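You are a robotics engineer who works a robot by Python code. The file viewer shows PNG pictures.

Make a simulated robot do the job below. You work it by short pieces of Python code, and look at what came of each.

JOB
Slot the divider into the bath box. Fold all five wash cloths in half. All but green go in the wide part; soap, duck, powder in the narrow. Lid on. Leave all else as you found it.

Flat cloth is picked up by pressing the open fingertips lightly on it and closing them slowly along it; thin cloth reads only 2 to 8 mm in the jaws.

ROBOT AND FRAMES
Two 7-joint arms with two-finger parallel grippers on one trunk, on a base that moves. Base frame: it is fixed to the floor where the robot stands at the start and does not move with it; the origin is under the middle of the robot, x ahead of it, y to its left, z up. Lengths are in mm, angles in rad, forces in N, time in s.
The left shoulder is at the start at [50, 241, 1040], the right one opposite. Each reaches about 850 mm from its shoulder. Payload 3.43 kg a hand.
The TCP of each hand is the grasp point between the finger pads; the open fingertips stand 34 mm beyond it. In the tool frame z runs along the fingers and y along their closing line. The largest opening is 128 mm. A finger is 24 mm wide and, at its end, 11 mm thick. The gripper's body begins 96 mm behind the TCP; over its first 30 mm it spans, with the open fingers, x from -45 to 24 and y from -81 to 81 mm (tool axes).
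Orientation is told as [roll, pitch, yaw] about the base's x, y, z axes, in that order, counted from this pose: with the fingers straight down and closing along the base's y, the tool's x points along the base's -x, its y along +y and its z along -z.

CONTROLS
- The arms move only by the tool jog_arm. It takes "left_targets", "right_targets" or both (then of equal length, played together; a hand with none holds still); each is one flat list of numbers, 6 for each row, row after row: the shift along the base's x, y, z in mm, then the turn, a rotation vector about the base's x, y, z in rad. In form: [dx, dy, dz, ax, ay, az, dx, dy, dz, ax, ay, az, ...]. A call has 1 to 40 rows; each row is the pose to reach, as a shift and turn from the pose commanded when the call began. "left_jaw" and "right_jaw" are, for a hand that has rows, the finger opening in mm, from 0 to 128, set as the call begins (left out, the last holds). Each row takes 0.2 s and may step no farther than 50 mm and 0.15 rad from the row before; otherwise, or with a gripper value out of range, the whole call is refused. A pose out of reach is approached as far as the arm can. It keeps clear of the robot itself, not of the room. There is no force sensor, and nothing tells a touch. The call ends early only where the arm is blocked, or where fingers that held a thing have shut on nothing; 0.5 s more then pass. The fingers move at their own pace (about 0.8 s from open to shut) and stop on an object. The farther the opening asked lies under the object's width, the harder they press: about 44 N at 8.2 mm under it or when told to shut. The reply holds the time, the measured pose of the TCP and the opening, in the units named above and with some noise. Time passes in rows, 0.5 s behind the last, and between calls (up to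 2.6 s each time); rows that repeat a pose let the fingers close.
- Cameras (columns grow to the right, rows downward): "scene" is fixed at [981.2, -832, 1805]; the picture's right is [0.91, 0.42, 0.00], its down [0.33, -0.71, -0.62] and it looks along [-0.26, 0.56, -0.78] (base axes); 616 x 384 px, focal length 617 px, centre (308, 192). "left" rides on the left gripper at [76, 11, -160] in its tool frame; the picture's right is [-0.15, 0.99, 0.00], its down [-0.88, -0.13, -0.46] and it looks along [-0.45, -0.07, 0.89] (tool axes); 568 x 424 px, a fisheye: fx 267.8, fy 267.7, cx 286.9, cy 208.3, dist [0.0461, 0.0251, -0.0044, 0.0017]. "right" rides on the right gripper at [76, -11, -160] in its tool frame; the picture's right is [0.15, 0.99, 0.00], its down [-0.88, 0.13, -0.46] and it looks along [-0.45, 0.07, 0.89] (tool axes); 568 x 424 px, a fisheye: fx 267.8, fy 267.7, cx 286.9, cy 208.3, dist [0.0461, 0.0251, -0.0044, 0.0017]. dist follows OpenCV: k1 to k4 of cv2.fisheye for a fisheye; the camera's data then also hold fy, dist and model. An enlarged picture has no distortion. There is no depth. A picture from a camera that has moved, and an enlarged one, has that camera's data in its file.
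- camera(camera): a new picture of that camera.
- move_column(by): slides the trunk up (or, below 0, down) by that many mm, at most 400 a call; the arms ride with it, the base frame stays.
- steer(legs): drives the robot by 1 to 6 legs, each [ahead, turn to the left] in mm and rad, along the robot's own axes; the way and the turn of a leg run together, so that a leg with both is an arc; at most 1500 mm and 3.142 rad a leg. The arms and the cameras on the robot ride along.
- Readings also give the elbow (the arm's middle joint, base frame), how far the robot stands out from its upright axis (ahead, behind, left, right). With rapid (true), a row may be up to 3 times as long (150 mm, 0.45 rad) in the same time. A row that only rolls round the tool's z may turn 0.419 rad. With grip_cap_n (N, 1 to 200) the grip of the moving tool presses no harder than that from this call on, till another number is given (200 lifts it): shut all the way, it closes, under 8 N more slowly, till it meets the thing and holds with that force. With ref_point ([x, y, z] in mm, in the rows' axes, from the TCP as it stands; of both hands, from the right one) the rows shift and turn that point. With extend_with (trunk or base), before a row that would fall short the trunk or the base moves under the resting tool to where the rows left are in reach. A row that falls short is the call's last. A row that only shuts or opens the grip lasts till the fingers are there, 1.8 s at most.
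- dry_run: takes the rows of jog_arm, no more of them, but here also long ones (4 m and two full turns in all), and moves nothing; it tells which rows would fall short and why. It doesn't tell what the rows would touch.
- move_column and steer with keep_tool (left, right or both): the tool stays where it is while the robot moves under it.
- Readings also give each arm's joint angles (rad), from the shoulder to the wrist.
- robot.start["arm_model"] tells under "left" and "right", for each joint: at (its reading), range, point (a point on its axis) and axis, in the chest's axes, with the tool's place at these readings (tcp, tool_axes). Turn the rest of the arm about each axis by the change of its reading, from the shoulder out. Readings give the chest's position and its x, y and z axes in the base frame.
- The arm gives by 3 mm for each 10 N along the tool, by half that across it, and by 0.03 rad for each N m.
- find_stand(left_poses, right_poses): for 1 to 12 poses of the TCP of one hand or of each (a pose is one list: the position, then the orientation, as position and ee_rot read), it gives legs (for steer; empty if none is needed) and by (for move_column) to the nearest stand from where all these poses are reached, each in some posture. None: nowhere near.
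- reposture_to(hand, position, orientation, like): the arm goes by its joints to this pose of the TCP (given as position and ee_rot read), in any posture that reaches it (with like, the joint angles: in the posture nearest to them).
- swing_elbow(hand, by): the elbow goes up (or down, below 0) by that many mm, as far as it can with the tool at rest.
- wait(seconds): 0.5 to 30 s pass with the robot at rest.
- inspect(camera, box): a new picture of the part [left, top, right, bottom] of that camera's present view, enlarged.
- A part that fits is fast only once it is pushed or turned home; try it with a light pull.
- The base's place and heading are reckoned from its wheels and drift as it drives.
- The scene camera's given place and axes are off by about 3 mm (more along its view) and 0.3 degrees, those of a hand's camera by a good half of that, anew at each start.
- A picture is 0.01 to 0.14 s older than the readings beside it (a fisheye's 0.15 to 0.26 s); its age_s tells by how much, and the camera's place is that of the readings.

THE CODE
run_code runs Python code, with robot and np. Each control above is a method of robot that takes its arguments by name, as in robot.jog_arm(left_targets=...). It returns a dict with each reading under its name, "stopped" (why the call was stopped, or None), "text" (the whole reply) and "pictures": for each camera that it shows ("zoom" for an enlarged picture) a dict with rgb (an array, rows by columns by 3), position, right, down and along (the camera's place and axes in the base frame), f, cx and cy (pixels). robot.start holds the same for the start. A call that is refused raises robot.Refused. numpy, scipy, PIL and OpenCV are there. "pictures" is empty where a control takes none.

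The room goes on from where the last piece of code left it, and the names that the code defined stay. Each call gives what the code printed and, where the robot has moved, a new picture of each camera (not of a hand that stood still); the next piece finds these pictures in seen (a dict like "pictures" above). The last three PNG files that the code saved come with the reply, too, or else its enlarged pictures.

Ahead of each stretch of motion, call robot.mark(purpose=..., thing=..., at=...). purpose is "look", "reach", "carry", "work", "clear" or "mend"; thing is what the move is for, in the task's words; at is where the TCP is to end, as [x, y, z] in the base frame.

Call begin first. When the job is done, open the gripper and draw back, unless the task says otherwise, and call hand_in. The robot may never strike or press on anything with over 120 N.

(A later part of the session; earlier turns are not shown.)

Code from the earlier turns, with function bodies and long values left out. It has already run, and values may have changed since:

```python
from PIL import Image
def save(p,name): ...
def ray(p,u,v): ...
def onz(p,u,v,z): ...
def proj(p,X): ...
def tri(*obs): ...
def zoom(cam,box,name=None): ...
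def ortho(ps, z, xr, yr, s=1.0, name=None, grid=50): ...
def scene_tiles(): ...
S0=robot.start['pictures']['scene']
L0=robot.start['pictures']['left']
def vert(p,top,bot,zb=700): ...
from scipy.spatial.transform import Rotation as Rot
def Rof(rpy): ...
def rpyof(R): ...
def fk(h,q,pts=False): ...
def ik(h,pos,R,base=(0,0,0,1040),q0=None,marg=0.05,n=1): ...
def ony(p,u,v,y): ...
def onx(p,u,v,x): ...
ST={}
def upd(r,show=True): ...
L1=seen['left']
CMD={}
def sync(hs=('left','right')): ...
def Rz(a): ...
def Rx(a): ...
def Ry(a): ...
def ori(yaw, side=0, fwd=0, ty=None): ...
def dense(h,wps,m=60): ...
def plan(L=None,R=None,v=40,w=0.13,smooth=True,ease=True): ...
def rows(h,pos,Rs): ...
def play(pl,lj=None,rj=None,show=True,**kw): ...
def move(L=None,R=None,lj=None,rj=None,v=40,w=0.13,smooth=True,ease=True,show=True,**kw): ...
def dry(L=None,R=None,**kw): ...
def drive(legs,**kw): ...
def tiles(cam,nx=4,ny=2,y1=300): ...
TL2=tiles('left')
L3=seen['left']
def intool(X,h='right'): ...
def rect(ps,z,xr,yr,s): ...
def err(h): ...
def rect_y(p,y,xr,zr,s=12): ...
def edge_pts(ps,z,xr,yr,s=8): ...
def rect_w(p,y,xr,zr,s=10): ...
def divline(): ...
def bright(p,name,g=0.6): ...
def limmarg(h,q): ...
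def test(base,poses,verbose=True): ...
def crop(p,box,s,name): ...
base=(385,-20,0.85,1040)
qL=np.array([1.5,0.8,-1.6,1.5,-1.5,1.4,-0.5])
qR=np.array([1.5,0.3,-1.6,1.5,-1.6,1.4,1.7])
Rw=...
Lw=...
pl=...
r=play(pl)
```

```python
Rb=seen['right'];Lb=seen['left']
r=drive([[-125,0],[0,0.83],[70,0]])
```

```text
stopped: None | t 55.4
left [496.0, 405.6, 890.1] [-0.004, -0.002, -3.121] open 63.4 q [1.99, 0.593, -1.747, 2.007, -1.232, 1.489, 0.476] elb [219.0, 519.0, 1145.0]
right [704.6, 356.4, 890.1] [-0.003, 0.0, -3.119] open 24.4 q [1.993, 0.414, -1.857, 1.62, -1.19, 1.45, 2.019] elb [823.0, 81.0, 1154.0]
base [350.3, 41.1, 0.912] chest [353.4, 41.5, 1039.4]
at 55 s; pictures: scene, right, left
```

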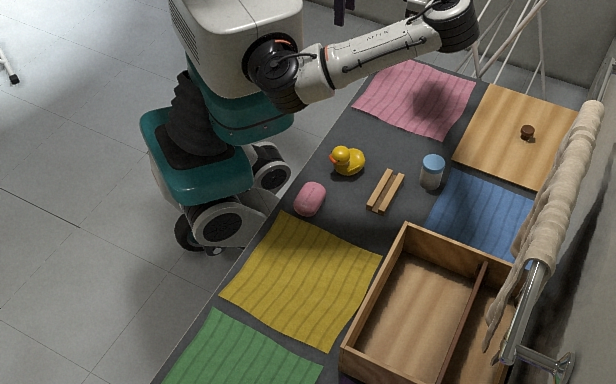

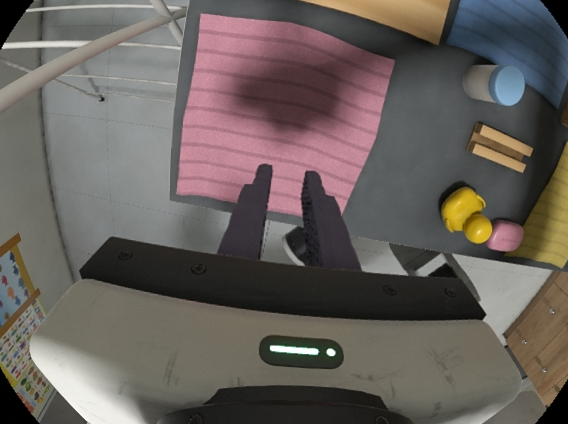

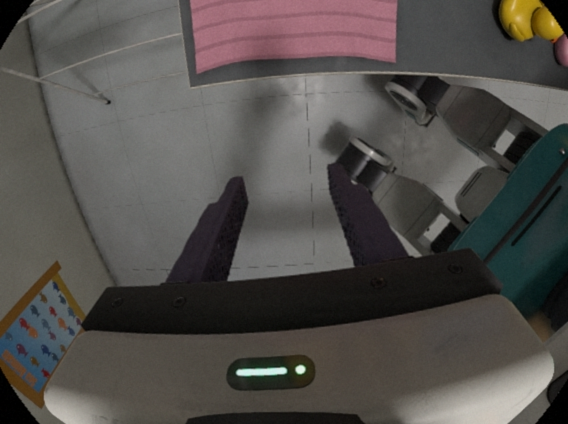

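```python
Rp=robot.camera(camera='right')['pictures']['right']; Lp=robot.camera(camera='left')['pictures']['left']
zp=zoom('right',[165,0,405,235]); zl=zoom('left',[180,0,410,100])
ortho([Rp,zp],703,(560,900),(200,540),2.3,'a.png',grid=20)
ortho([Lp,zl],703,(560,700),(200,540),2.3,'b.png',grid=20)
print('near-left',tri((Rp,177,194),(Lp,197,73)))
```

```text
near-left (array([599.9, 507.6, 700.7]), [1.0, 1.0])
at 55 s; pictures: a.png, b.png
```

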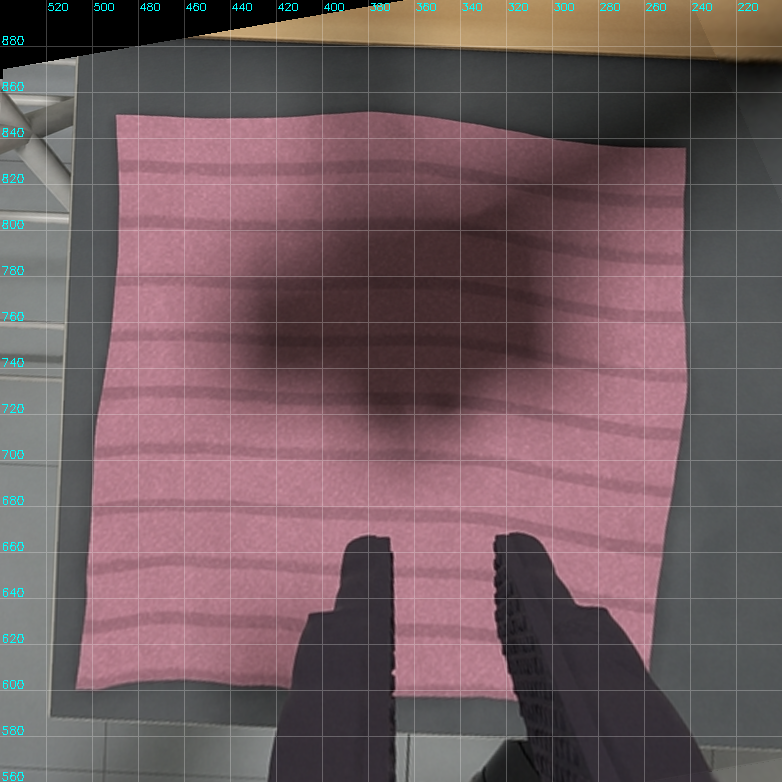

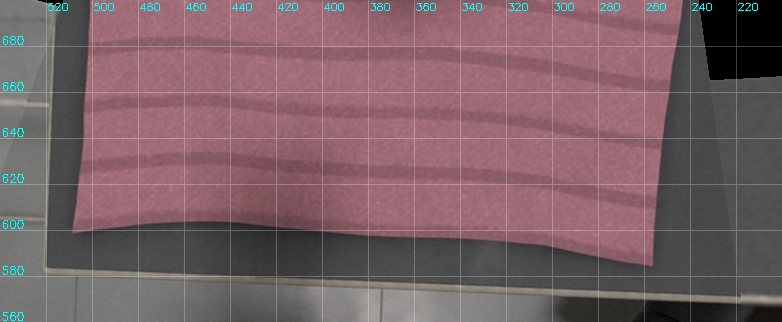

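```python
robot.mark(purpose='reach',thing='pink wash cloth',at=[805,368,735])
Rc=ori(180,ty=-0.06)
PL=np.array([635,379.,0]);PR=np.array([805,368.,0])
def Z(p,z): return np.array([p[0],p[1],z],float)
Lw=[(Z(PL,800)+[-15,3,0],Rc),(Z(PL,748),Rc),(Z(PL,739),Rc)]
Rw=[(Z(PR,800),Rc),(Z(PR,748),Rc),(Z(PR,739),Rc)]
pl=dry(Lw,Rw,v=[40,28,6])
r=play(pl,lj=60,rj=60,grip_cap_n=15)
```

```text
9 rows: every row is in reach
stopped: None | t 57.6
left [635.5, 379.1, 739.1] [0.002, -0.002, 3.081] open 60.5 q [1.665, 0.119, -1.894, 1.508, -1.452, 1.267, 0.382] elb [368.0, 484.0, 1063.0]
right [805.3, 368.4, 738.9] [0.002, -0.002, 3.081] open 60.5 q [1.698, 0.461, -1.988, 1.379, -1.379, 1.244, 1.838] elb [845.0, 86.0, 1068.0]
base [350.6, 41.4, 0.912] chest [353.7, 41.9, 1039.8]
left err [0.5 0.1 0.1] [-0.002  0.002 -0.001] rows 9
right err [ 0.3  0.4 -0.1] [-0.002  0.002 -0.001] rows 9
at 58 s; pictures: scene, right, left
```

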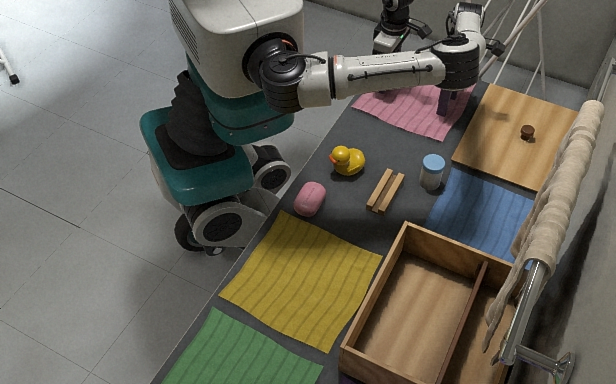

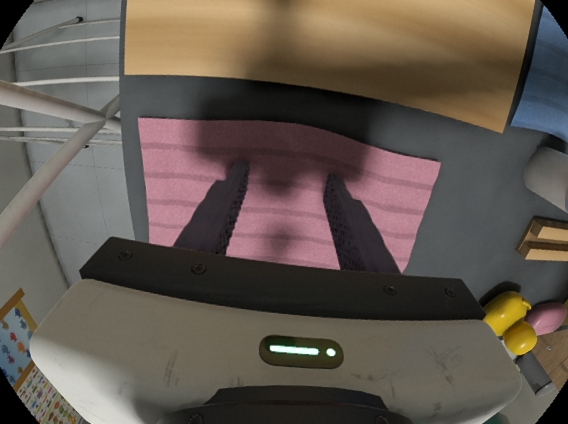

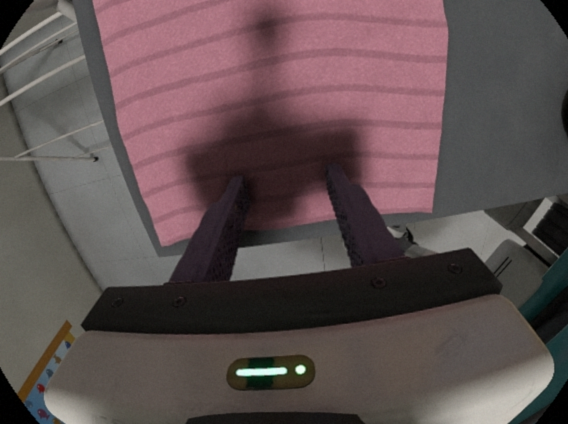

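```python
r=move([(Z(PL,734),Rc)],[(Z(PR,734),Rc)],v=3,ease=False)
```

```text
stopped: None | t 58.2
left [635.4, 378.9, 735.5] [0.0, 0.0, 3.081] open 60.5 q [1.658, 0.117, -1.897, 1.506, -1.457, 1.262, 0.382] elb [369.0, 484.0, 1061.0]
right [805.2, 368.4, 735.5] [0.002, -0.002, 3.081] open 60.5 q [1.691, 0.459, -1.99, 1.375, -1.382, 1.239, 1.838] elb [845.0, 86.0, 1066.0]
base [350.6, 41.4, 0.912] chest [353.5, 41.7, 1039.9]
left err [ 0.4 -0.1  1.5] [ 0.     0.    -0.001] rows 2
right err [0.2 0.4 1.5] [-0.002  0.002 -0.001] rows 2
at 58 s; pictures: scene, right, left
```

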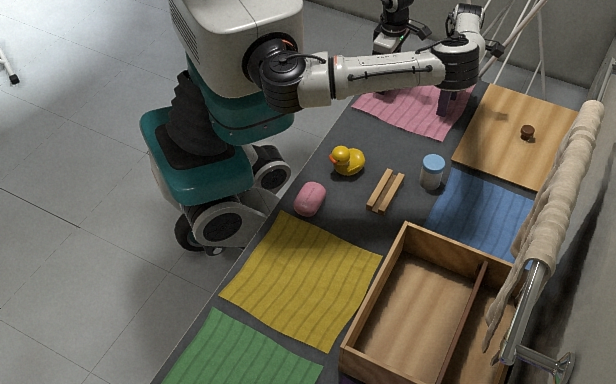

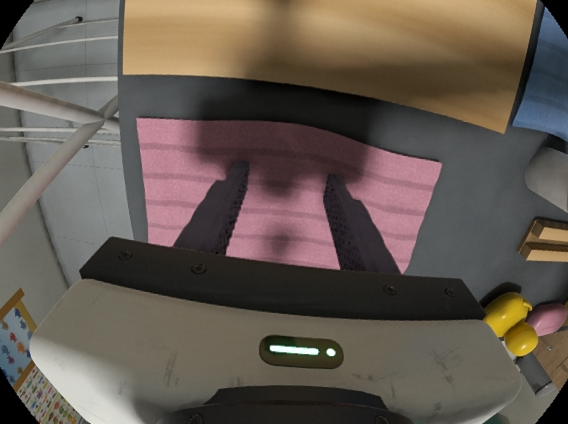

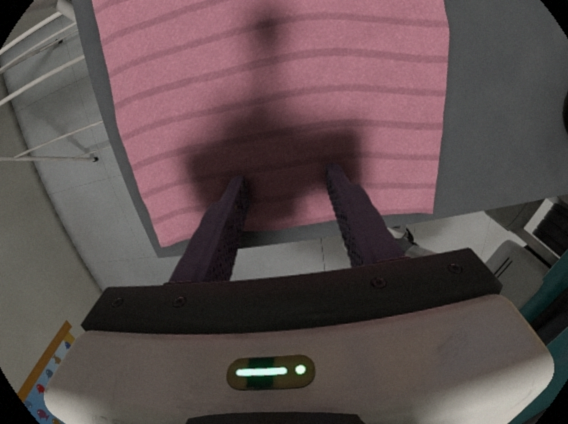

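```python
robot.mark(purpose='work',thing='pink wash cloth',at=[805,368,735])
r=move([(Z(PL,733.7),Rc)],[(Z(PR,733.7),Rc)],lj=0,rj=0,grip_cap_n=15,ease=False)
```

```text
stopped: None | t 63.6
left [635.9, 378.9, 735.5] [0.005, 0.0, 3.086] open 2.3 q [1.655, 0.117, -1.895, 1.503, -1.456, 1.262, 0.382] elb [368.0, 485.0, 1060.0]
right [804.7, 368.3, 735.5] [-0.005, 0.003, 3.079] open 2.3 q [1.693, 0.463, -1.991, 1.388, -1.391, 1.23, 1.848] elb [845.0, 85.0, 1067.0]
base [350.6, 41.4, 0.912] chest [353.3, 41.6, 1039.8]
left err [ 0.9 -0.1  1.8] [-0.005  0.     0.004] rows 1
right err [-0.3  0.3  1.8] [ 0.005 -0.003 -0.003] rows 1
at 64 s; pictures: scene, right, left
```

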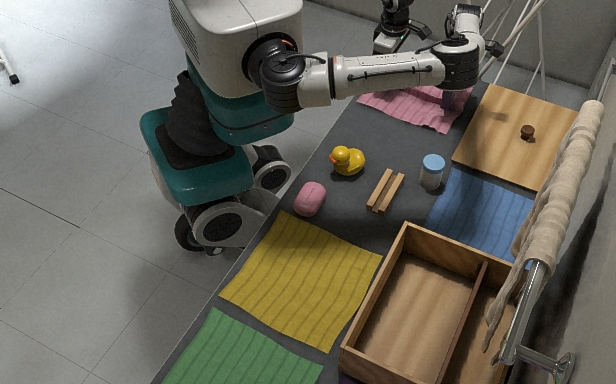

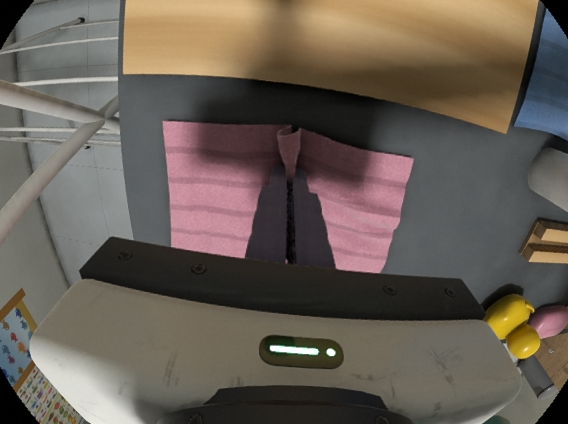

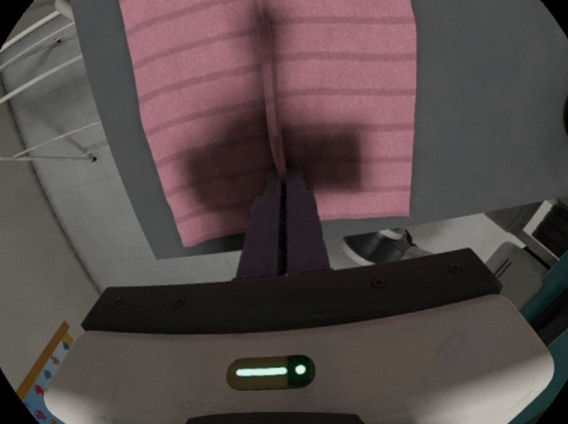

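```python
Rp=robot.camera(camera='right')['pictures']['right']; Lp=robot.camera(camera='left')['pictures']['left']
print('far corners',onz(Rp,163,121,702).round(),onz(Rp,414,158,702).round(),'near',onz(Lp,183,247,702).round(),onz(Lp,410,215,702).round())
r=move([(Z(PL,790),Rc),(Z(PL,852),Rc)],[(Z(PR,790),Rc),(Z(PR,852),Rc)],v=20)
```

```text
far corners [848. 467. 702.] [836. 271. 702.] near [594. 486. 702.] [585. 279. 702.]
stopped: None | t 65.4
left [635.6, 379.4, 851.9] [0.003, -0.002, 3.086] open 2.3 q [1.838, 0.15, -1.749, 1.515, -1.292, 1.454, 0.356] elb [355.0, 482.0, 1118.0]
right [804.9, 368.4, 852.4] [-0.004, 0.003, 3.081] open 2.3 q [1.894, 0.482, -1.92, 1.398, -1.257, 1.433, 1.82] elb [841.0, 71.0, 1123.0]
base [350.6, 41.4, 0.912] chest [353.7, 41.9, 1039.4]
left err [ 0.6  0.4 -0.1] [-0.003  0.002  0.004] rows 7
right err [-0.1  0.4  0.4] [ 0.004 -0.003 -0.001] rows 7
at 66 s; pictures: scene, right, left
```

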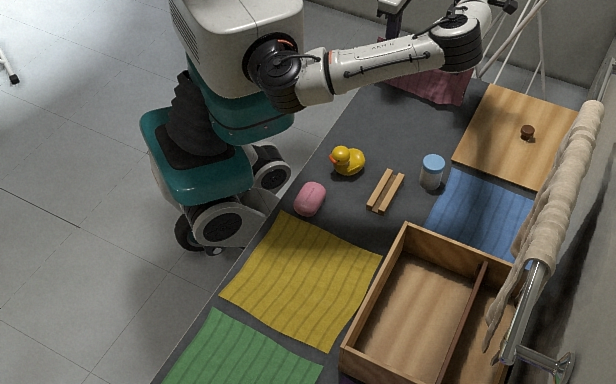

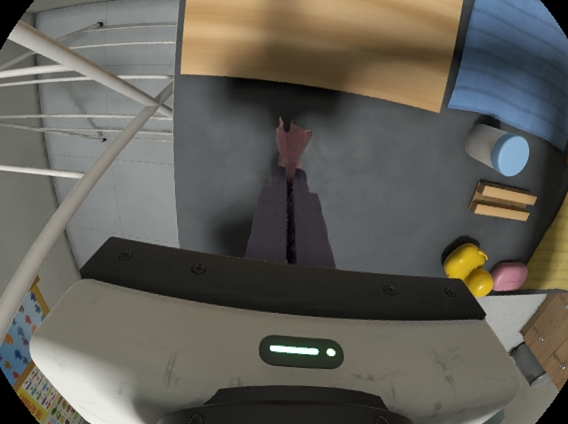

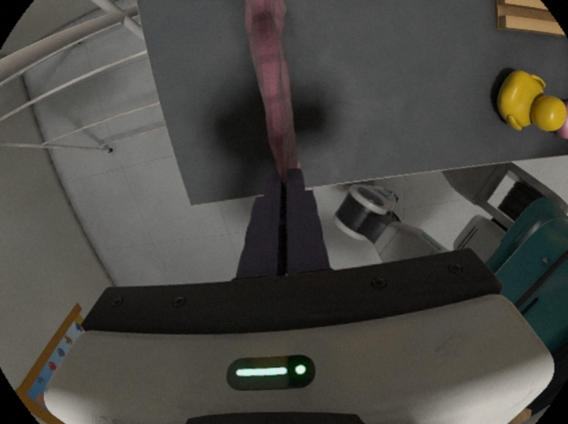

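```python
def tip(p,R): return (np.array(p,float)-34*R[:,2],R)
def lay_path(P,u,yaw,ty,prof,z0=700):
    # P: xy of pinch at touchdown; u: unit drag direction; prof: (dist,height,tilt deg)
    u=np.array([u[0],u[1],0.]); ax=np.cross([0,0,1.],u); out=[]
    for d,h,t in prof:
        R=Rot.from_rotvec(ax*np.radians(t)).as_matrix()@ori(yaw,ty=ty)
        out.append(tip(Z(P,z0+h)+u*d,R))
    return out
u=np.array([np.sin(-0.06),-np.cos(-0.06)])
prof=[(14,101,4),(58,61,15),(100,23,28),(112,14,30)]
Lw=lay_path(PL,u,180,-0.06,prof); Rw=lay_path(PR,u,180,-0.06,prof)
print(Lw[-1][0],Lw[-1][1][:,2])
pl=dry(Lw,Rw,v=20)
robot.mark(purpose='work',thing='pink wash cloth',at=list(Rw[-1][0].round()))
r=play(pl)
```

```text
[627.265 250.232 743.445] [ 0.03   0.499 -0.866]
10 rows: left hand would fall short: row 10 (row 10: the arm would meet the robot's body; short by 9.0 mm and 0.017 rad; the last pose is in reach with the trunk moved by -100.0 mm; with extend_with the robot looks for a place from which the rows are in reach)
stopped: None | t 69.9
left [628.2, 257.8, 748.2] [-0.506, 0.002, 3.082] open 2.3 q [1.534, -0.312, -1.817, 1.646, -1.897, 1.765, 1.002] elb [460.0, 388.0, 1025.0]
right [797.0, 239.6, 743.2] [-0.522, -0.004, 3.082] open 2.3 q [1.747, 1.237, -2.124, 2.246, -2.07, 0.773, 2.168] elb [875.0, -148.0, 1050.0]
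base [350.6, 41.4, 0.912] chest [353.7, 41.8, 1040.1]
left err [0.9 7.6 4.8] [-0.018 -0.001  0.   ] rows 10
right err [-0.3  0.4 -0.2] [-0.001  0.004  0.   ] rows 10
at 70 s; pictures: scene, right, left
```

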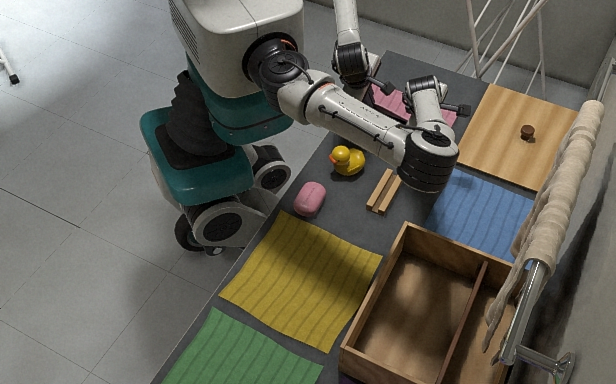

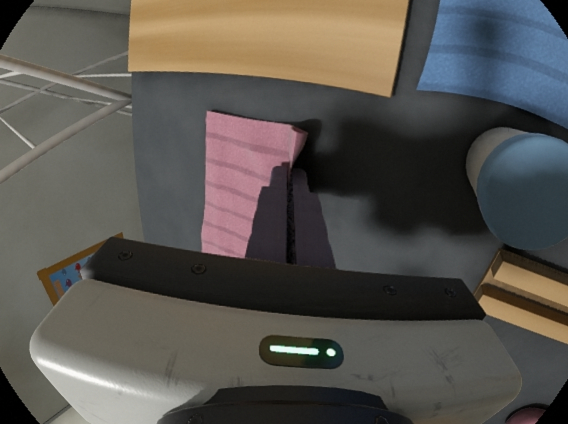

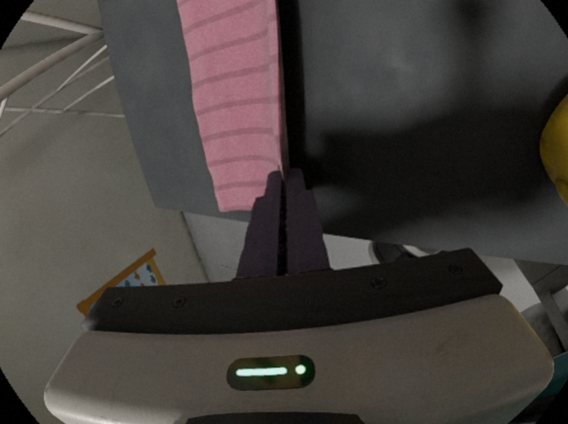

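```python
sync()
robot.mark(purpose='clear',thing='pink wash cloth',at=[797,260,840])
r=move([(None,None)],[(None,None)],lj=22,rj=22,grip_cap_n=200,show=False)
Lw=lay_path(PL,u,180,-0.06,[(113,42,23),(110,105,0)]); Rw=lay_path(PR,u,180,-0.06,[(122,40,25),(112,105,0)])
def go(L=None,R=None,lj=None,rj=None,kw={},**pk):
    pl=plan(L,R,**pk); d=robot.dry_run(**{h+'_targets':rows(h,*pl[h]) for h in pl})
    if 'every row is in reach' not in d['text']:
        print('NOT RUN:',d['text']); return None
    return play(pl,lj,rj,**kw)
r=go(Lw,Rw,v=25)
```

```text
stopped: None | t 72.5
left [628.2, 268.9, 839.5] [0.005, 0.002, 3.082] open 22.5 q [1.545, -0.003, -1.435, 1.676, -1.58, 1.703, 0.705] elb [399.0, 461.0, 1034.0]
right [798.4, 256.1, 839.1] [0.0, 0.002, 3.082] open 22.5 q [1.991, 0.819, -1.991, 1.876, -1.33, 1.391, 1.95] elb [872.0, -31.0, 1124.0]
base [350.6, 41.4, 0.912] chest [353.7, 41.8, 1039.6]
left err [-0.2 -0.3  0.5] [-0.005 -0.002  0.   ] rows 6
right err [ 0.1 -0.1  0.1] [-0.    -0.002  0.   ] rows 6
at 72 s; pictures: scene, right, left
```

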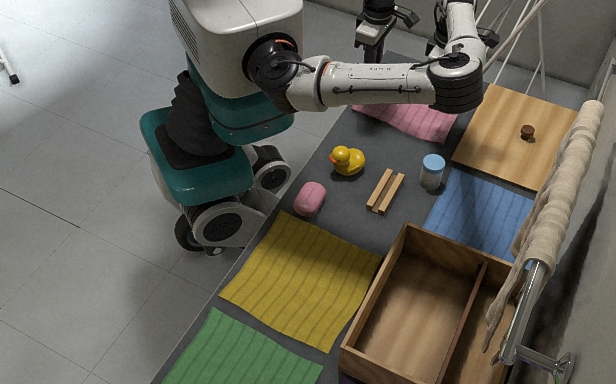

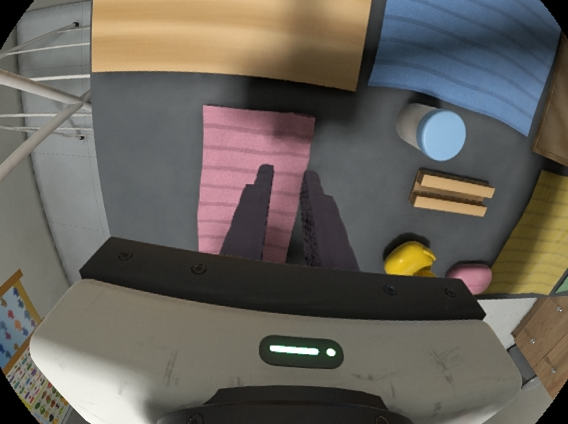

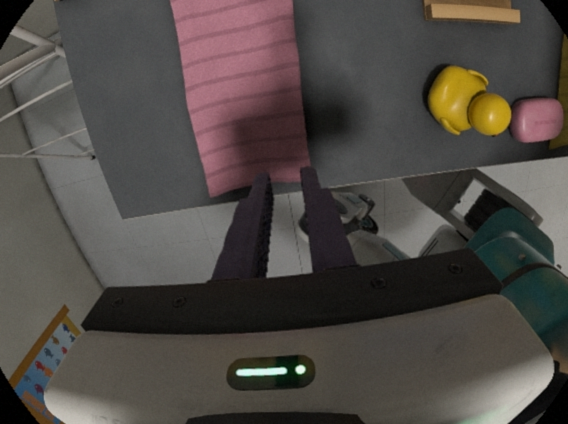

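```python
zp=zoom('right',[185,90,335,260]); zl=zoom('left',[160,0,330,210])
A=ortho([zp],704,(560,870),(210,400),2.4,None,grid=20); B=ortho([zl],704,(560,870),(210,400),2.4,None,grid=20)
Image.fromarray(np.hstack([A,B])).save('a.png')
zoom('scene',[345,85,470,150],'b.png')
A=ortho([Rb],703,(840,1160),(-110,200),2.2,None,grid=20);B=ortho(TL2,703,(840,1160),(-110,200),2.2,None,grid=20)
Image.fromarray(np.hstack([A,B])).save('c.png')
```

```text
at 72 s; pictures: a.png, b.png, c.png
```

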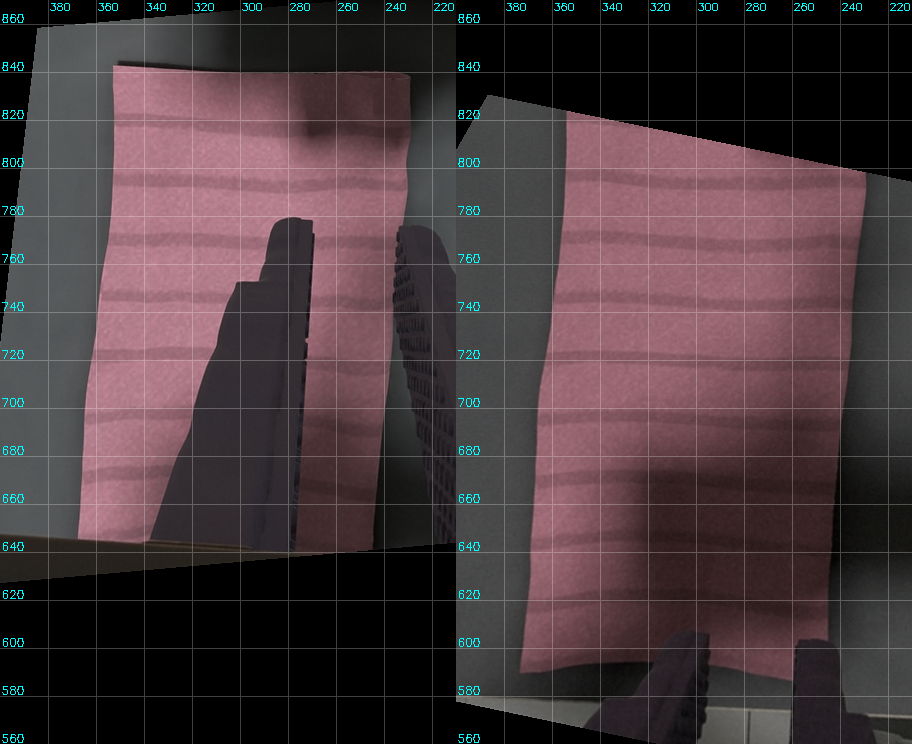

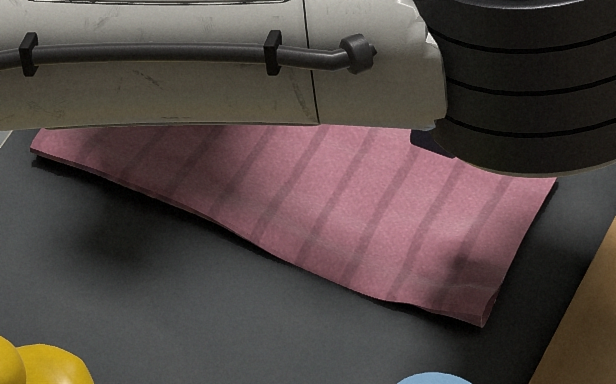

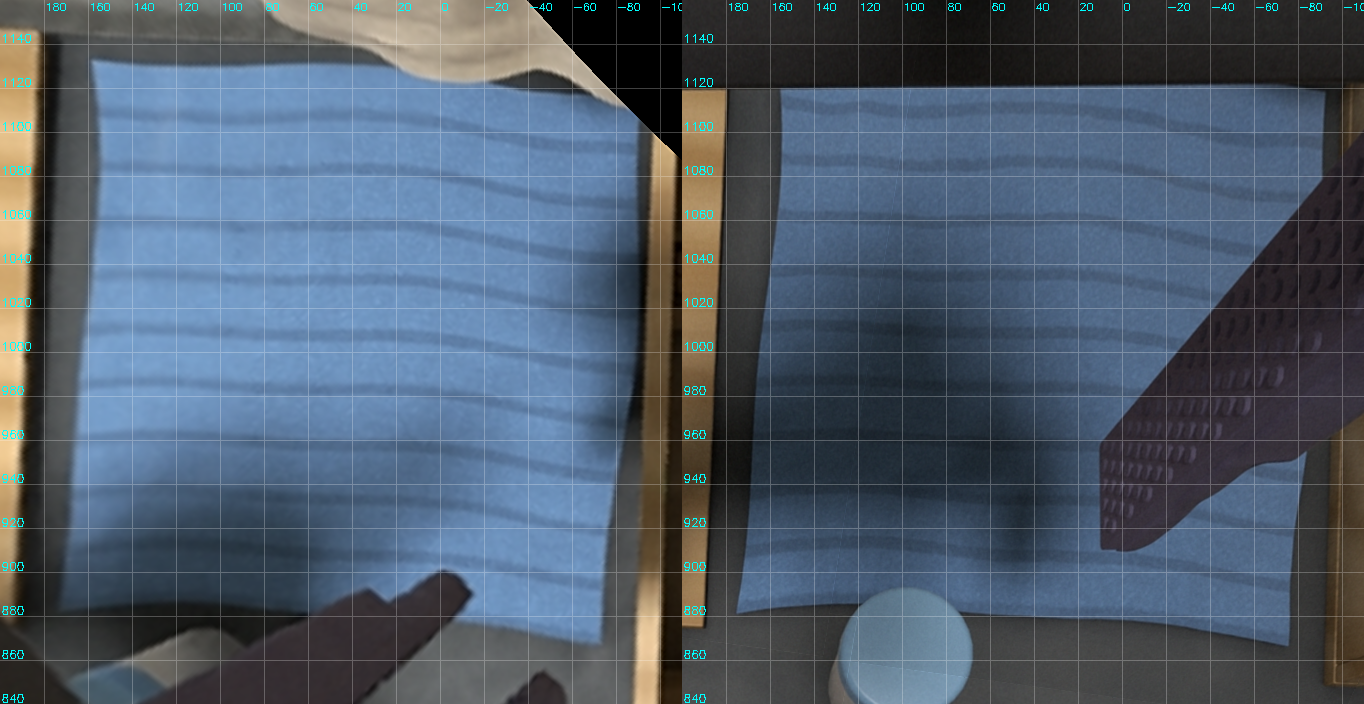

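```python
robot.mark(purpose='reach',thing='blue wash cloth',at=[890,-40,736])
r=go([([590,345,880],ori(160))],[([745,305,880],ori(160))],v=40,lj=30,rj=30)
if r: drive([[0,-0.955],[84,0]])
```

```text
stopped: None | t 73.9
left [589.5, 344.7, 880.2] [0.005, 0.002, 2.747] open 30.4 q [1.635, 0.232, -1.398, 1.756, -1.47, 1.74, 0.23] elb [339.0, 502.0, 1063.0]
right [745.1, 305.0, 879.9] [0.0, 0.005, 2.754] open 30.4 q [2.051, 0.6, -1.944, 1.78, -1.206, 1.415, 2.379] elb [848.0, 26.0, 1156.0]
base [350.6, 41.4, 0.912] chest [353.7, 41.9, 1039.9]
left err [-0.5 -0.3  0.2] [-0.005  0.    -0.002] rows 4
right err [ 0.1  0.  -0.1] [-0.002 -0.005  0.005] rows 4
stopped: None | t 77.6
left [820.4, 23.5, 880.4] [0.005, 0.0, 1.799] open 30.4 q [1.635, 0.23, -1.398, 1.754, -1.468, 1.742, 0.232] elb [802.0, 319.0, 1063.0]
right [878.9, -126.1, 880.1] [0.002, 0.005, 1.798] open 30.4 q [2.051, 0.6, -1.944, 1.78, -1.204, 1.417, 2.384] elb [712.0, -372.0, 1156.0]
base [434.8, 39.6, -0.031] chest [436.9, 38.8, 1039.9]
at 78 s; pictures: scene, right, left
```

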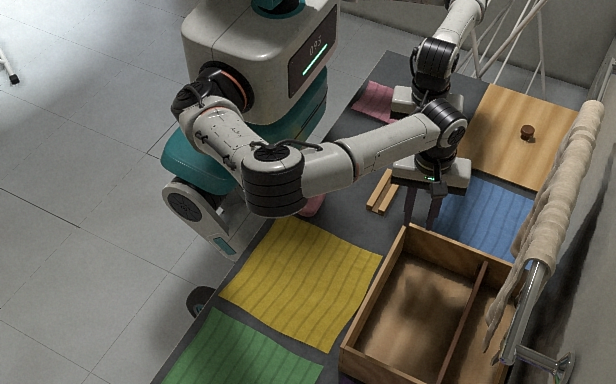

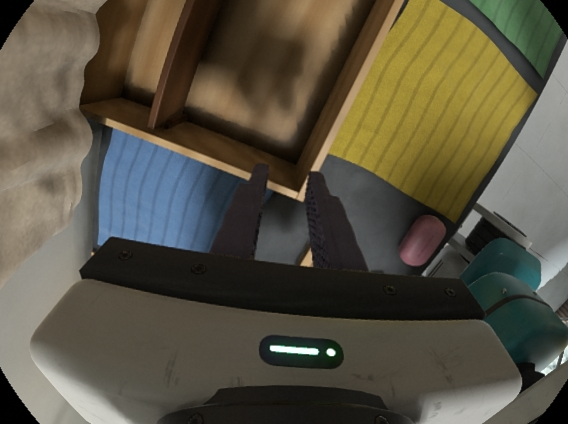

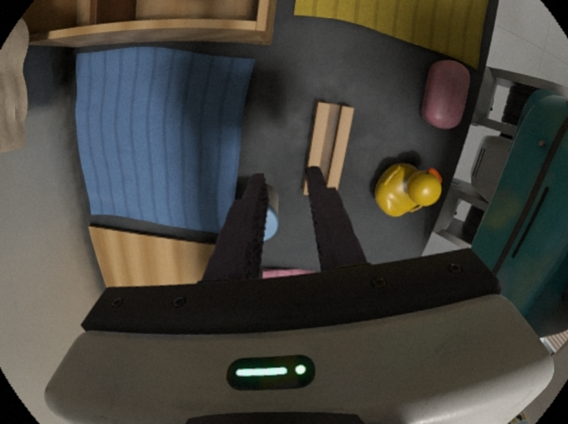

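```python
Lq=robot.camera(camera='left')['pictures']['left']; Rq=robot.camera(camera='right')['pictures']['right']
TLq=tiles('left')
ortho([Lq]+TLq,702,(800,1160),(-130,230),2.2,'a.png',grid=20)
tl=zoom('left',[0,10,90,170],'b.png'); tr=zoom('right',[0,60,130,300],'c.png')
def tool_pt(h,u,v,z):
    c=np.array([76,11 if h=='left' else -11,-160.]); s=1 if h=='left' else -1
    p=dict(position=c,right=np.array([-0.1486*s,0.9889,0]),down=np.array([-0.88,-0.1321*s,-0.4565]),along=np.array([-0.4514,-0.068*s,0.8898]),f=267.8,fy=267.7,cx=286.9,cy=208.3,dist=Lq['dist'],model='fisheye')
    return onz(p,u,v,z).round(1)
print('rail corners',tool_pt('right',110,237,-96),tool_pt('right',461,279,-96),tool_pt('right',80,275,-110),tool_pt('right',486,318,-110))
print('housing',[ (z,tool_pt('right',33,350,z),tool_pt('right',521,385,z)) for z in (-130,-140,-150)])
```

```text
rail corners [ 24.4 -61.9 -96. ] [ 24.   61.9 -96. ] [  18.6  -66.2 -110. ] [  17.7   69.5 -110. ]
housing [(-130, array([   0. ,  -79.5, -130. ]), array([  -0.5,   90.3, -130. ])), (-140, array([  25.3,  -56.6, -140. ]), array([  25. ,   56.5, -140. ])), (-150, array([  50.7,  -33.8, -150. ]), array([  50.5,   22.8, -150. ]))]
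at 78 s; pictures: a.png, b.png, c.png
```

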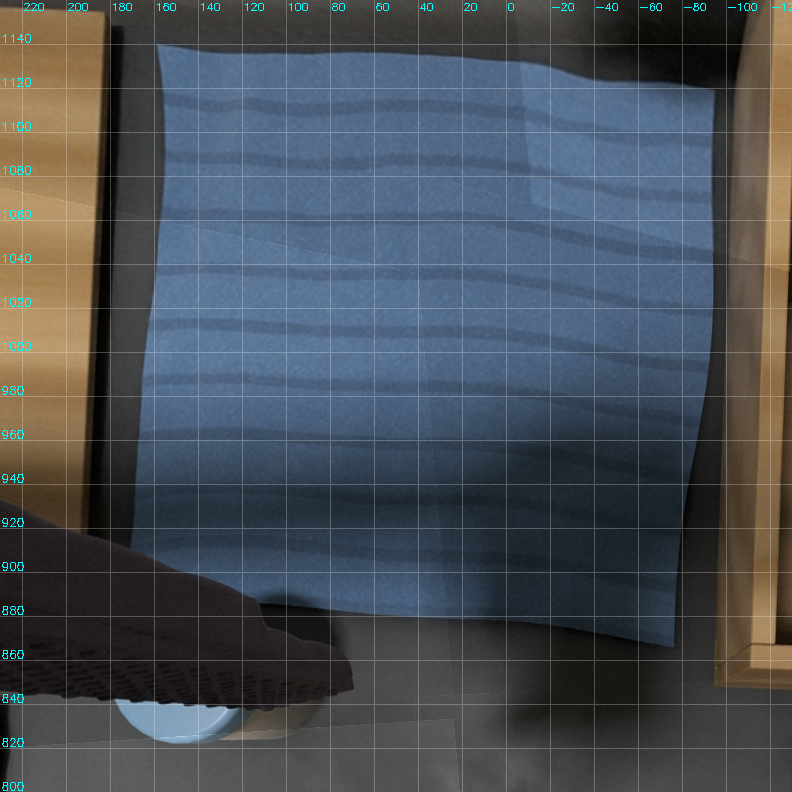

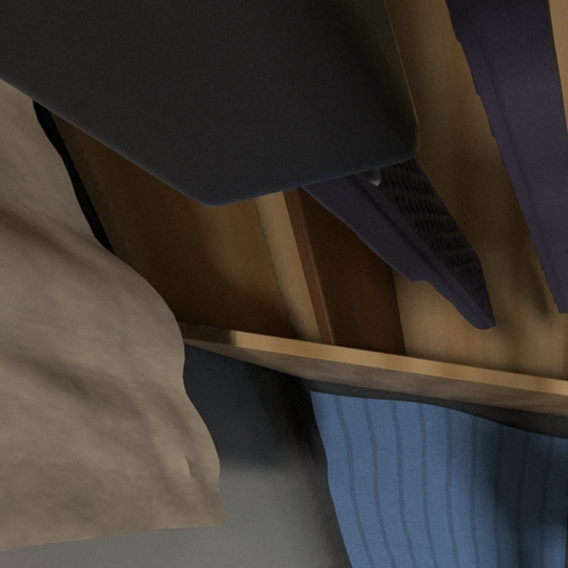

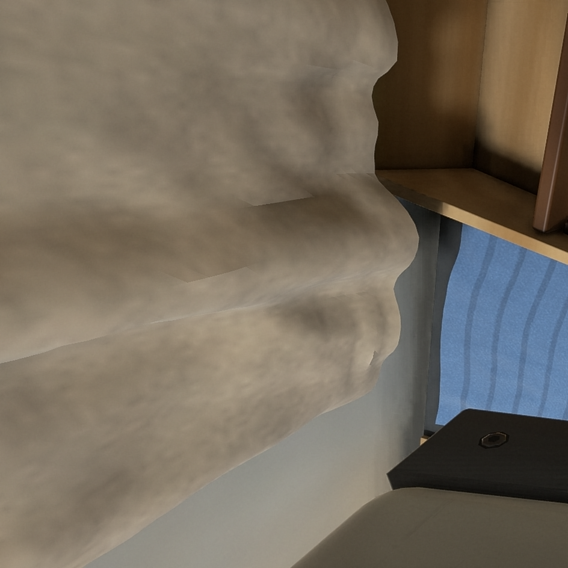

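```python
print('corner',tri((tl,225,526),(tr,377,388)))
print([onz(tl,*uv,840).round() for uv in [(225,526),(220,465),(205,425),(184,390),(184,345),(170,305),(145,275),(105,250)]])
print([onz(tr,*uv,840).round() for uv in [(377,388),(398,345),(401,315),(394,290),(418,240),(405,205),(375,172),(378,125),(397,55)]])
```

```text
corner (array([1076.3,   -0.2,  842.4]), [4.2, 4.2])
[array([1086.,    3.,  840.]), array([1070.,  -35.,  840.]), array([1067.,  -56.,  840.]), array([1070.,  -72.,  840.]), array([1058.,  -92.,  840.]), array([1056., -107.,  840.]), array([1062., -117.,  840.]), array([1075., -125.,  840.])]
[array([1073.,   -2.,  840.]), array([1061.,  -37.,  840.]), array([1059.,  -57.,  840.]), array([1063.,  -70.,  840.]), array([1051., -102.,  840.]), array([1057., -117.,  840.]), array([1069., -127.,  840.]), array([1067., -148.,  840.]), array([1059., -177.,  840.])]
at 78 s; pictures: none, as the robot has not moved
```

```python
robot.mark(purpose='reach',thing='blue wash cloth',at=[917,-42,735])
Rc=ori(90,ty=-0.06)
PL=np.array([928,157.,0]);PR=np.array([917,-42.,0])
r=go([(Z(PL,845)+[-20,-15,0],Rc),(Z(PL,760),Rc),(Z(PL,741),Rc),(Z(PL,734),Rc)],[(Z(PR,850)+[-5,-8,0],Rc),(Z(PR,760),Rc),(Z(PR,741),Rc),(Z(PR,734),Rc)],lj=60,rj=60,v=[40,35,15,4])
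if r and min(err('left')[0][2],err('right')[0][2])>0.8:
    robot.mark(purpose='work',thing='blue wash cloth',at=[891,-40,735])
    d=np.array([-26,1.5,0])
    r=go([(Z(PL,734)+d,Rc)],[(Z(PR,734)+d,Rc)],v=8)
```

```text
stopped: None | t 80.0
left [928.2, 157.0, 735.8] [0.0, 0.0, 1.511] open 60.5 q [1.377, 0.545, -1.518, 1.593, -1.737, 1.527, -0.548] elb [771.0, 412.0, 988.0]
right [917.4, -41.8, 735.8] [-0.002, -0.002, 1.513] open 60.5 q [1.758, 0.272, -2.054, 1.506, -1.346, 1.157, 2.735] elb [776.0, -281.0, 1087.0]
base [435.2, 39.6, -0.031] chest [436.5, 38.8, 1040.1]
left err [0.2 0.  1.8] [0. 0. 0.] rows 11
right err [0.4 0.2 1.8] [ 0.002 -0.002  0.002] rows 11
stopped: None | t 81.4
left [904.2, 158.0, 735.9] [-0.005, 0.002, 1.511] open 60.1 q [1.367, 0.588, -1.522, 1.71, -1.751, 1.527, -0.475] elb [764.0, 424.0, 987.0]
right [892.9, -40.0, 735.9] [-0.007, -0.002, 1.513] open 60.1 q [1.794, 0.291, -2.084, 1.621, -1.365, 1.119, 2.822] elb [773.0, -286.0, 1098.0]
base [435.3, 39.6, -0.031] chest [436.9, 38.8, 1040.8]
left err [ 2.2 -0.5  1.9] [-0.002 -0.005  0.   ] rows 5
right err [1.9 0.5 1.9] [ 0.002 -0.007  0.002] rows 5
at 81 s; pictures: scene, right, left
```

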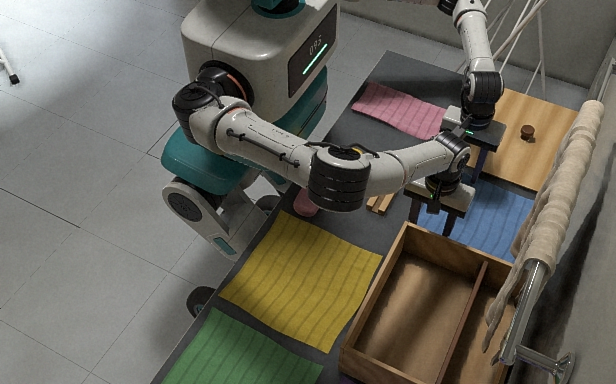

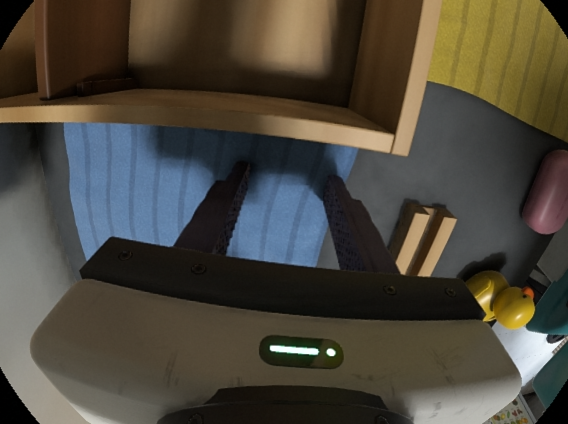

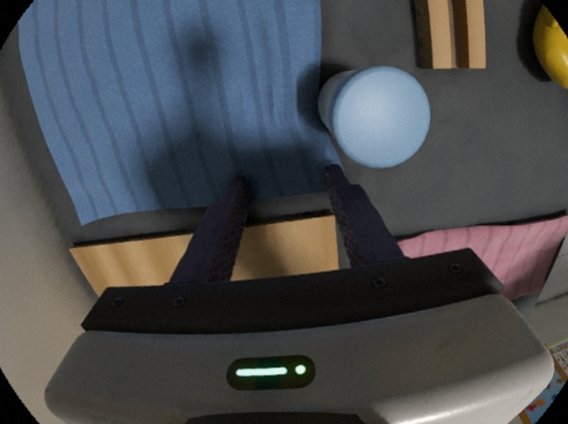

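```python
Lq=robot.camera(camera='left')['pictures']['left']; Rq=robot.camera(camera='right')['pictures']['right']
A=ortho([Lq]+tiles('left'),702,(820,1150),(-10,200),2.2,None,grid=20);B=ortho([Rq]+tiles('right'),702,(820,1150),(-110,100),2.2,None,grid=20)
Image.fromarray(np.hstack([A,B])).save('a.png')
```

```text
at 81 s; pictures: a.png
```

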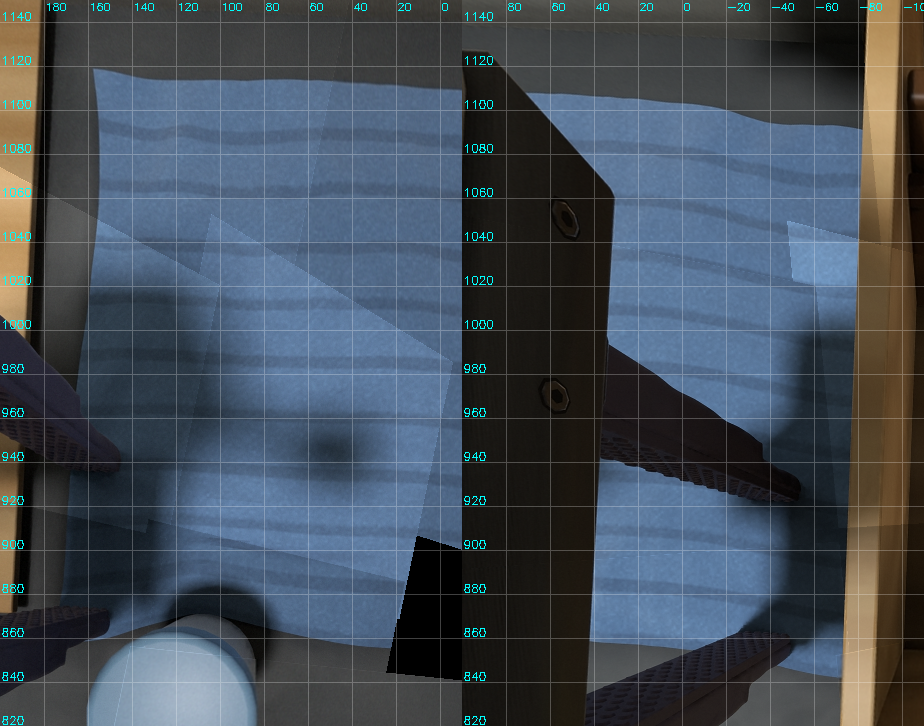

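```python
robot.mark(purpose='reach',thing='blue wash cloth',at=[972,-40,735])
Rc=ori(90,ty=-0.07)
pl0=CMD['left'][0];pr0=CMD['right'][0]
PL=np.array([985.3,130.,0]);PR=np.array([972.5,-40.,0])
r=go([(Z(pl0,748)+[2,0,0],Rc),(Z(PL,752)+[-6,2,0],Rc),(Z(PL,741),Rc),(Z(PL,734),Rc)],[(Z(pr0,748)+[2,0,0],Rc),(Z(PR,752)+[-6,0,0],Rc),(Z(PR,741),Rc),(Z(PR,734),Rc)],v=[12,30,10,4])
if r and min(err('left')[0][2],err('right')[0][2])>1.0:
    robot.mark(purpose='work',thing='blue wash cloth',at=[972,-40,735])
    r=move([(Z(PL,733.9),Rc)],[(Z(PR,733.9),Rc)],lj=0,rj=0,grip_cap_n=15,ease=False)
```

```text
stopped: None | t 83.2
left [985.6, 129.8, 735.6] [0.0, 0.0, 1.503] open 60.5 q [1.395, 0.36, -1.51, 1.257, -1.728, 1.518, -0.709] elb [791.0, 358.0, 990.0]
right [972.6, -39.4, 735.5] [0.0, 0.002, 1.501] open 60.5 q [1.696, 0.176, -2.033, 1.203, -1.281, 1.215, 2.552] elb [784.0, -251.0, 1071.0]
base [435.2, 39.6, -0.031] chest [436.6, 38.8, 1040.9]
left err [ 0.3 -0.2  1.6] [0.    0.    0.002] rows 8
right err [0.1 0.6 1.5] [-0.002  0.     0.   ] rows 8
stopped: None | t 88.4
left [985.2, 129.4, 735.6] [-0.003, 0.002, 1.499] open 2.3 q [1.395, 0.361, -1.51, 1.26, -1.728, 1.517, -0.709] elb [791.0, 359.0, 990.0]
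right [972.1, -39.3, 735.8] [0.0, 0.0, 1.503] open 2.3 q [1.696, 0.176, -2.032, 1.204, -1.283, 1.215, 2.55] elb [784.0, -251.0, 1071.0]
base [435.2, 39.6, -0.031] chest [436.4, 38.8, 1040.8]
left err [-0.1 -0.6  1.7] [-0.002 -0.003 -0.002] rows 1
right err [-0.4  0.7  1.9] [0.    0.    0.002] rows 1
at 88 s; pictures: scene, right, left
```

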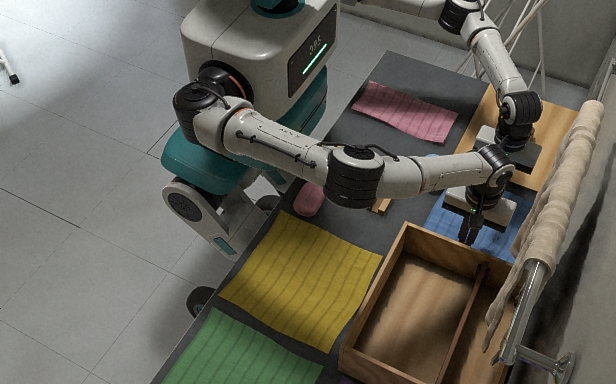

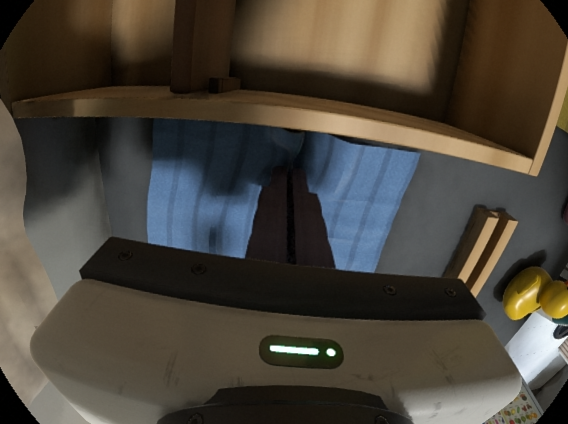

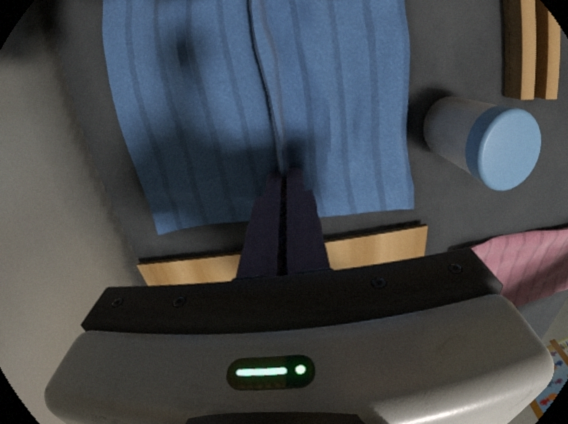

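```python
u=np.array([-np.cos(-0.07),-np.sin(-0.07)])
sh=np.array([0,14,0.])
Lw=lay_path(PL,u,90,-0.07,[(0,55,8)])+lay_path(PL+sh*.6,u,90,-0.07,[(-22,116,24)])+lay_path(PL+sh,u,90,-0.07,[(-66,121,35)])
Rw=lay_path(PR,u,90,-0.07,[(0,55,8)])+lay_path(PR+sh*.6,u,90,-0.07,[(-22,116,24)])+lay_path(PR+sh,u,90,-0.07,[(-66,121,35)])
print(Lw[-1][0],Rw[-1][0],Rw[-1][1][:,2])
robot.mark(purpose='work',thing='blue wash cloth',at=list(Rw[-1][0].round()))
r=go(Lw,Rw,v=20)
```

```text
[1031.685  140.748  848.851] [1018.885  -29.252  848.851] [ 0.572 -0.04  -0.819]
stopped: None | t 90.7
left [1031.6, 140.4, 849.1] [-0.611, 0.002, 1.499] open 2.3 q [1.524, 0.583, -1.506, 1.752, -2.161, 1.361, -0.393] elb [770.0, 423.0, 1030.0]
right [1018.9, -29.6, 849.9] [-0.611, -0.003, 1.501] open 2.3 q [1.695, 0.339, -1.717, 1.644, -2.07, 1.335, 3.007] elb [773.0, -298.0, 1075.0]
base [435.2, 39.6, -0.031] chest [437.0, 38.8, 1041.1]
left err [-0.1 -0.3  0.2] [-0.002  0.    -0.002] rows 9
right err [ 0.  -0.3  1. ] [ 0.003 -0.     0.   ] rows 9
at 91 s; pictures: scene, right, left
```

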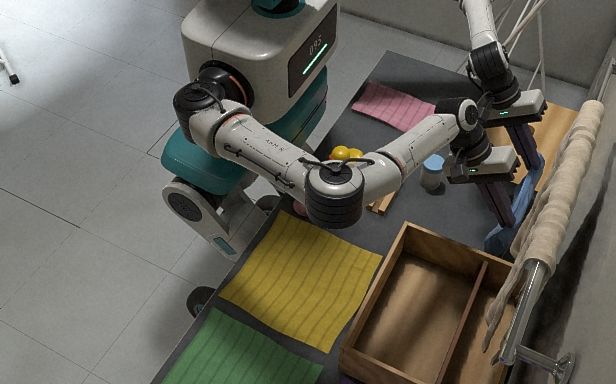

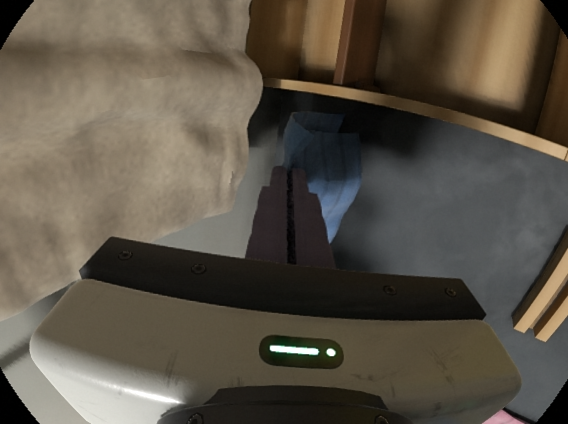

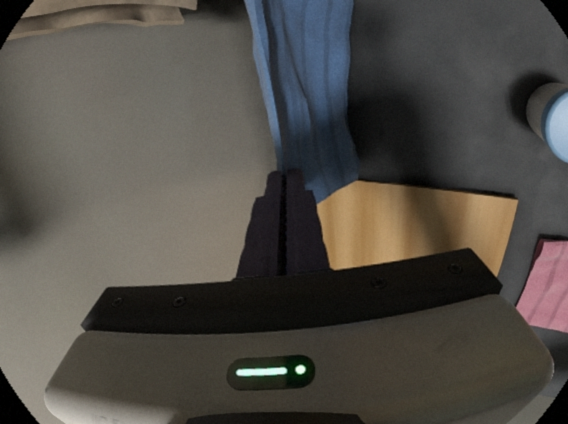

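```python
def blue_lay(t_end,sh_end=9):
    pr=[(-52,101,33,14),(-8,61,(33+t_end)/2,12),(34,22,t_end+1,sh_end),(46,13,t_end,sh_end)]
    L=[lay_path(PL+[0,s,0],u,90,-0.07,[(d,h,t)])[0] for d,h,t,s in pr]
    R=[lay_path(PR+[0,s,0],u,90,-0.07,[(d,h,t)])[0] for d,h,t,s in pr]
    return L,R
for t in (28,18):
    L,R=blue_lay(t); dry(L,R,v=20)
    for bx in (435,305):
        q=np.array(ST['right_joint angles']); q,e=ik('right',R[-1][0],R[-1][1],(bx,40,-0.031,1040),q0=q,marg=0.02); print(t,bx,q.round(2),round(e,1))
```

```text
9 rows: every row is in reach
28 435 [ 1.08  0.39 -1.34  1.92 -2.48  1.69  2.98] 0.0
28 305 [ 1.51  0.25 -1.77  1.38 -2.07  1.19  2.89] 0.0
9 rows: every row is in reach
18 435 [ 1.29  0.39 -1.47  1.78 -2.13  1.57  2.98] 0.0
18 305 [ 1.49  0.19 -1.68  1.16 -1.87  1.27  2.65] 0.0
at 92 s; pictures: scene
```

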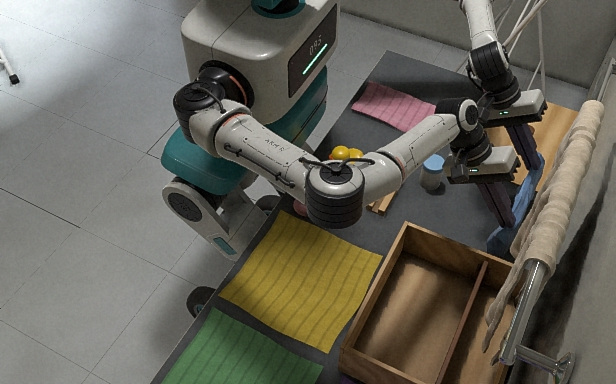

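```python
L,R=blue_lay(26)
robot.mark(purpose='work',thing='blue wash cloth',at=list(R[-1][0].round()))
r=go(L,R,v=20)
```

```text
stopped: None | t 94.4
left [924.6, 142.9, 743.7] [-0.455, -0.002, 1.501] open 2.3 q [1.367, 0.651, -1.627, 2.012, -2.244, 1.389, -0.168] elb [754.0, 441.0, 987.0]
right [912.0, -26.7, 743.5] [-0.457, 0.0, 1.499] open 2.1 q [1.145, 0.384, -1.393, 1.901, -2.398, 1.656, 3.012] elb [745.0, -311.0, 923.0]
base [435.2, 39.6, -0.031] chest [437.0, 38.8, 1040.9]
left err [ 0.1 -0.4  0.1] [ 0.002 -0.001  0.   ] rows 9
right err [ 0.3  0.  -0.1] [-0.    -0.003 -0.002] rows 9
at 94 s; pictures: scene, right, left
```

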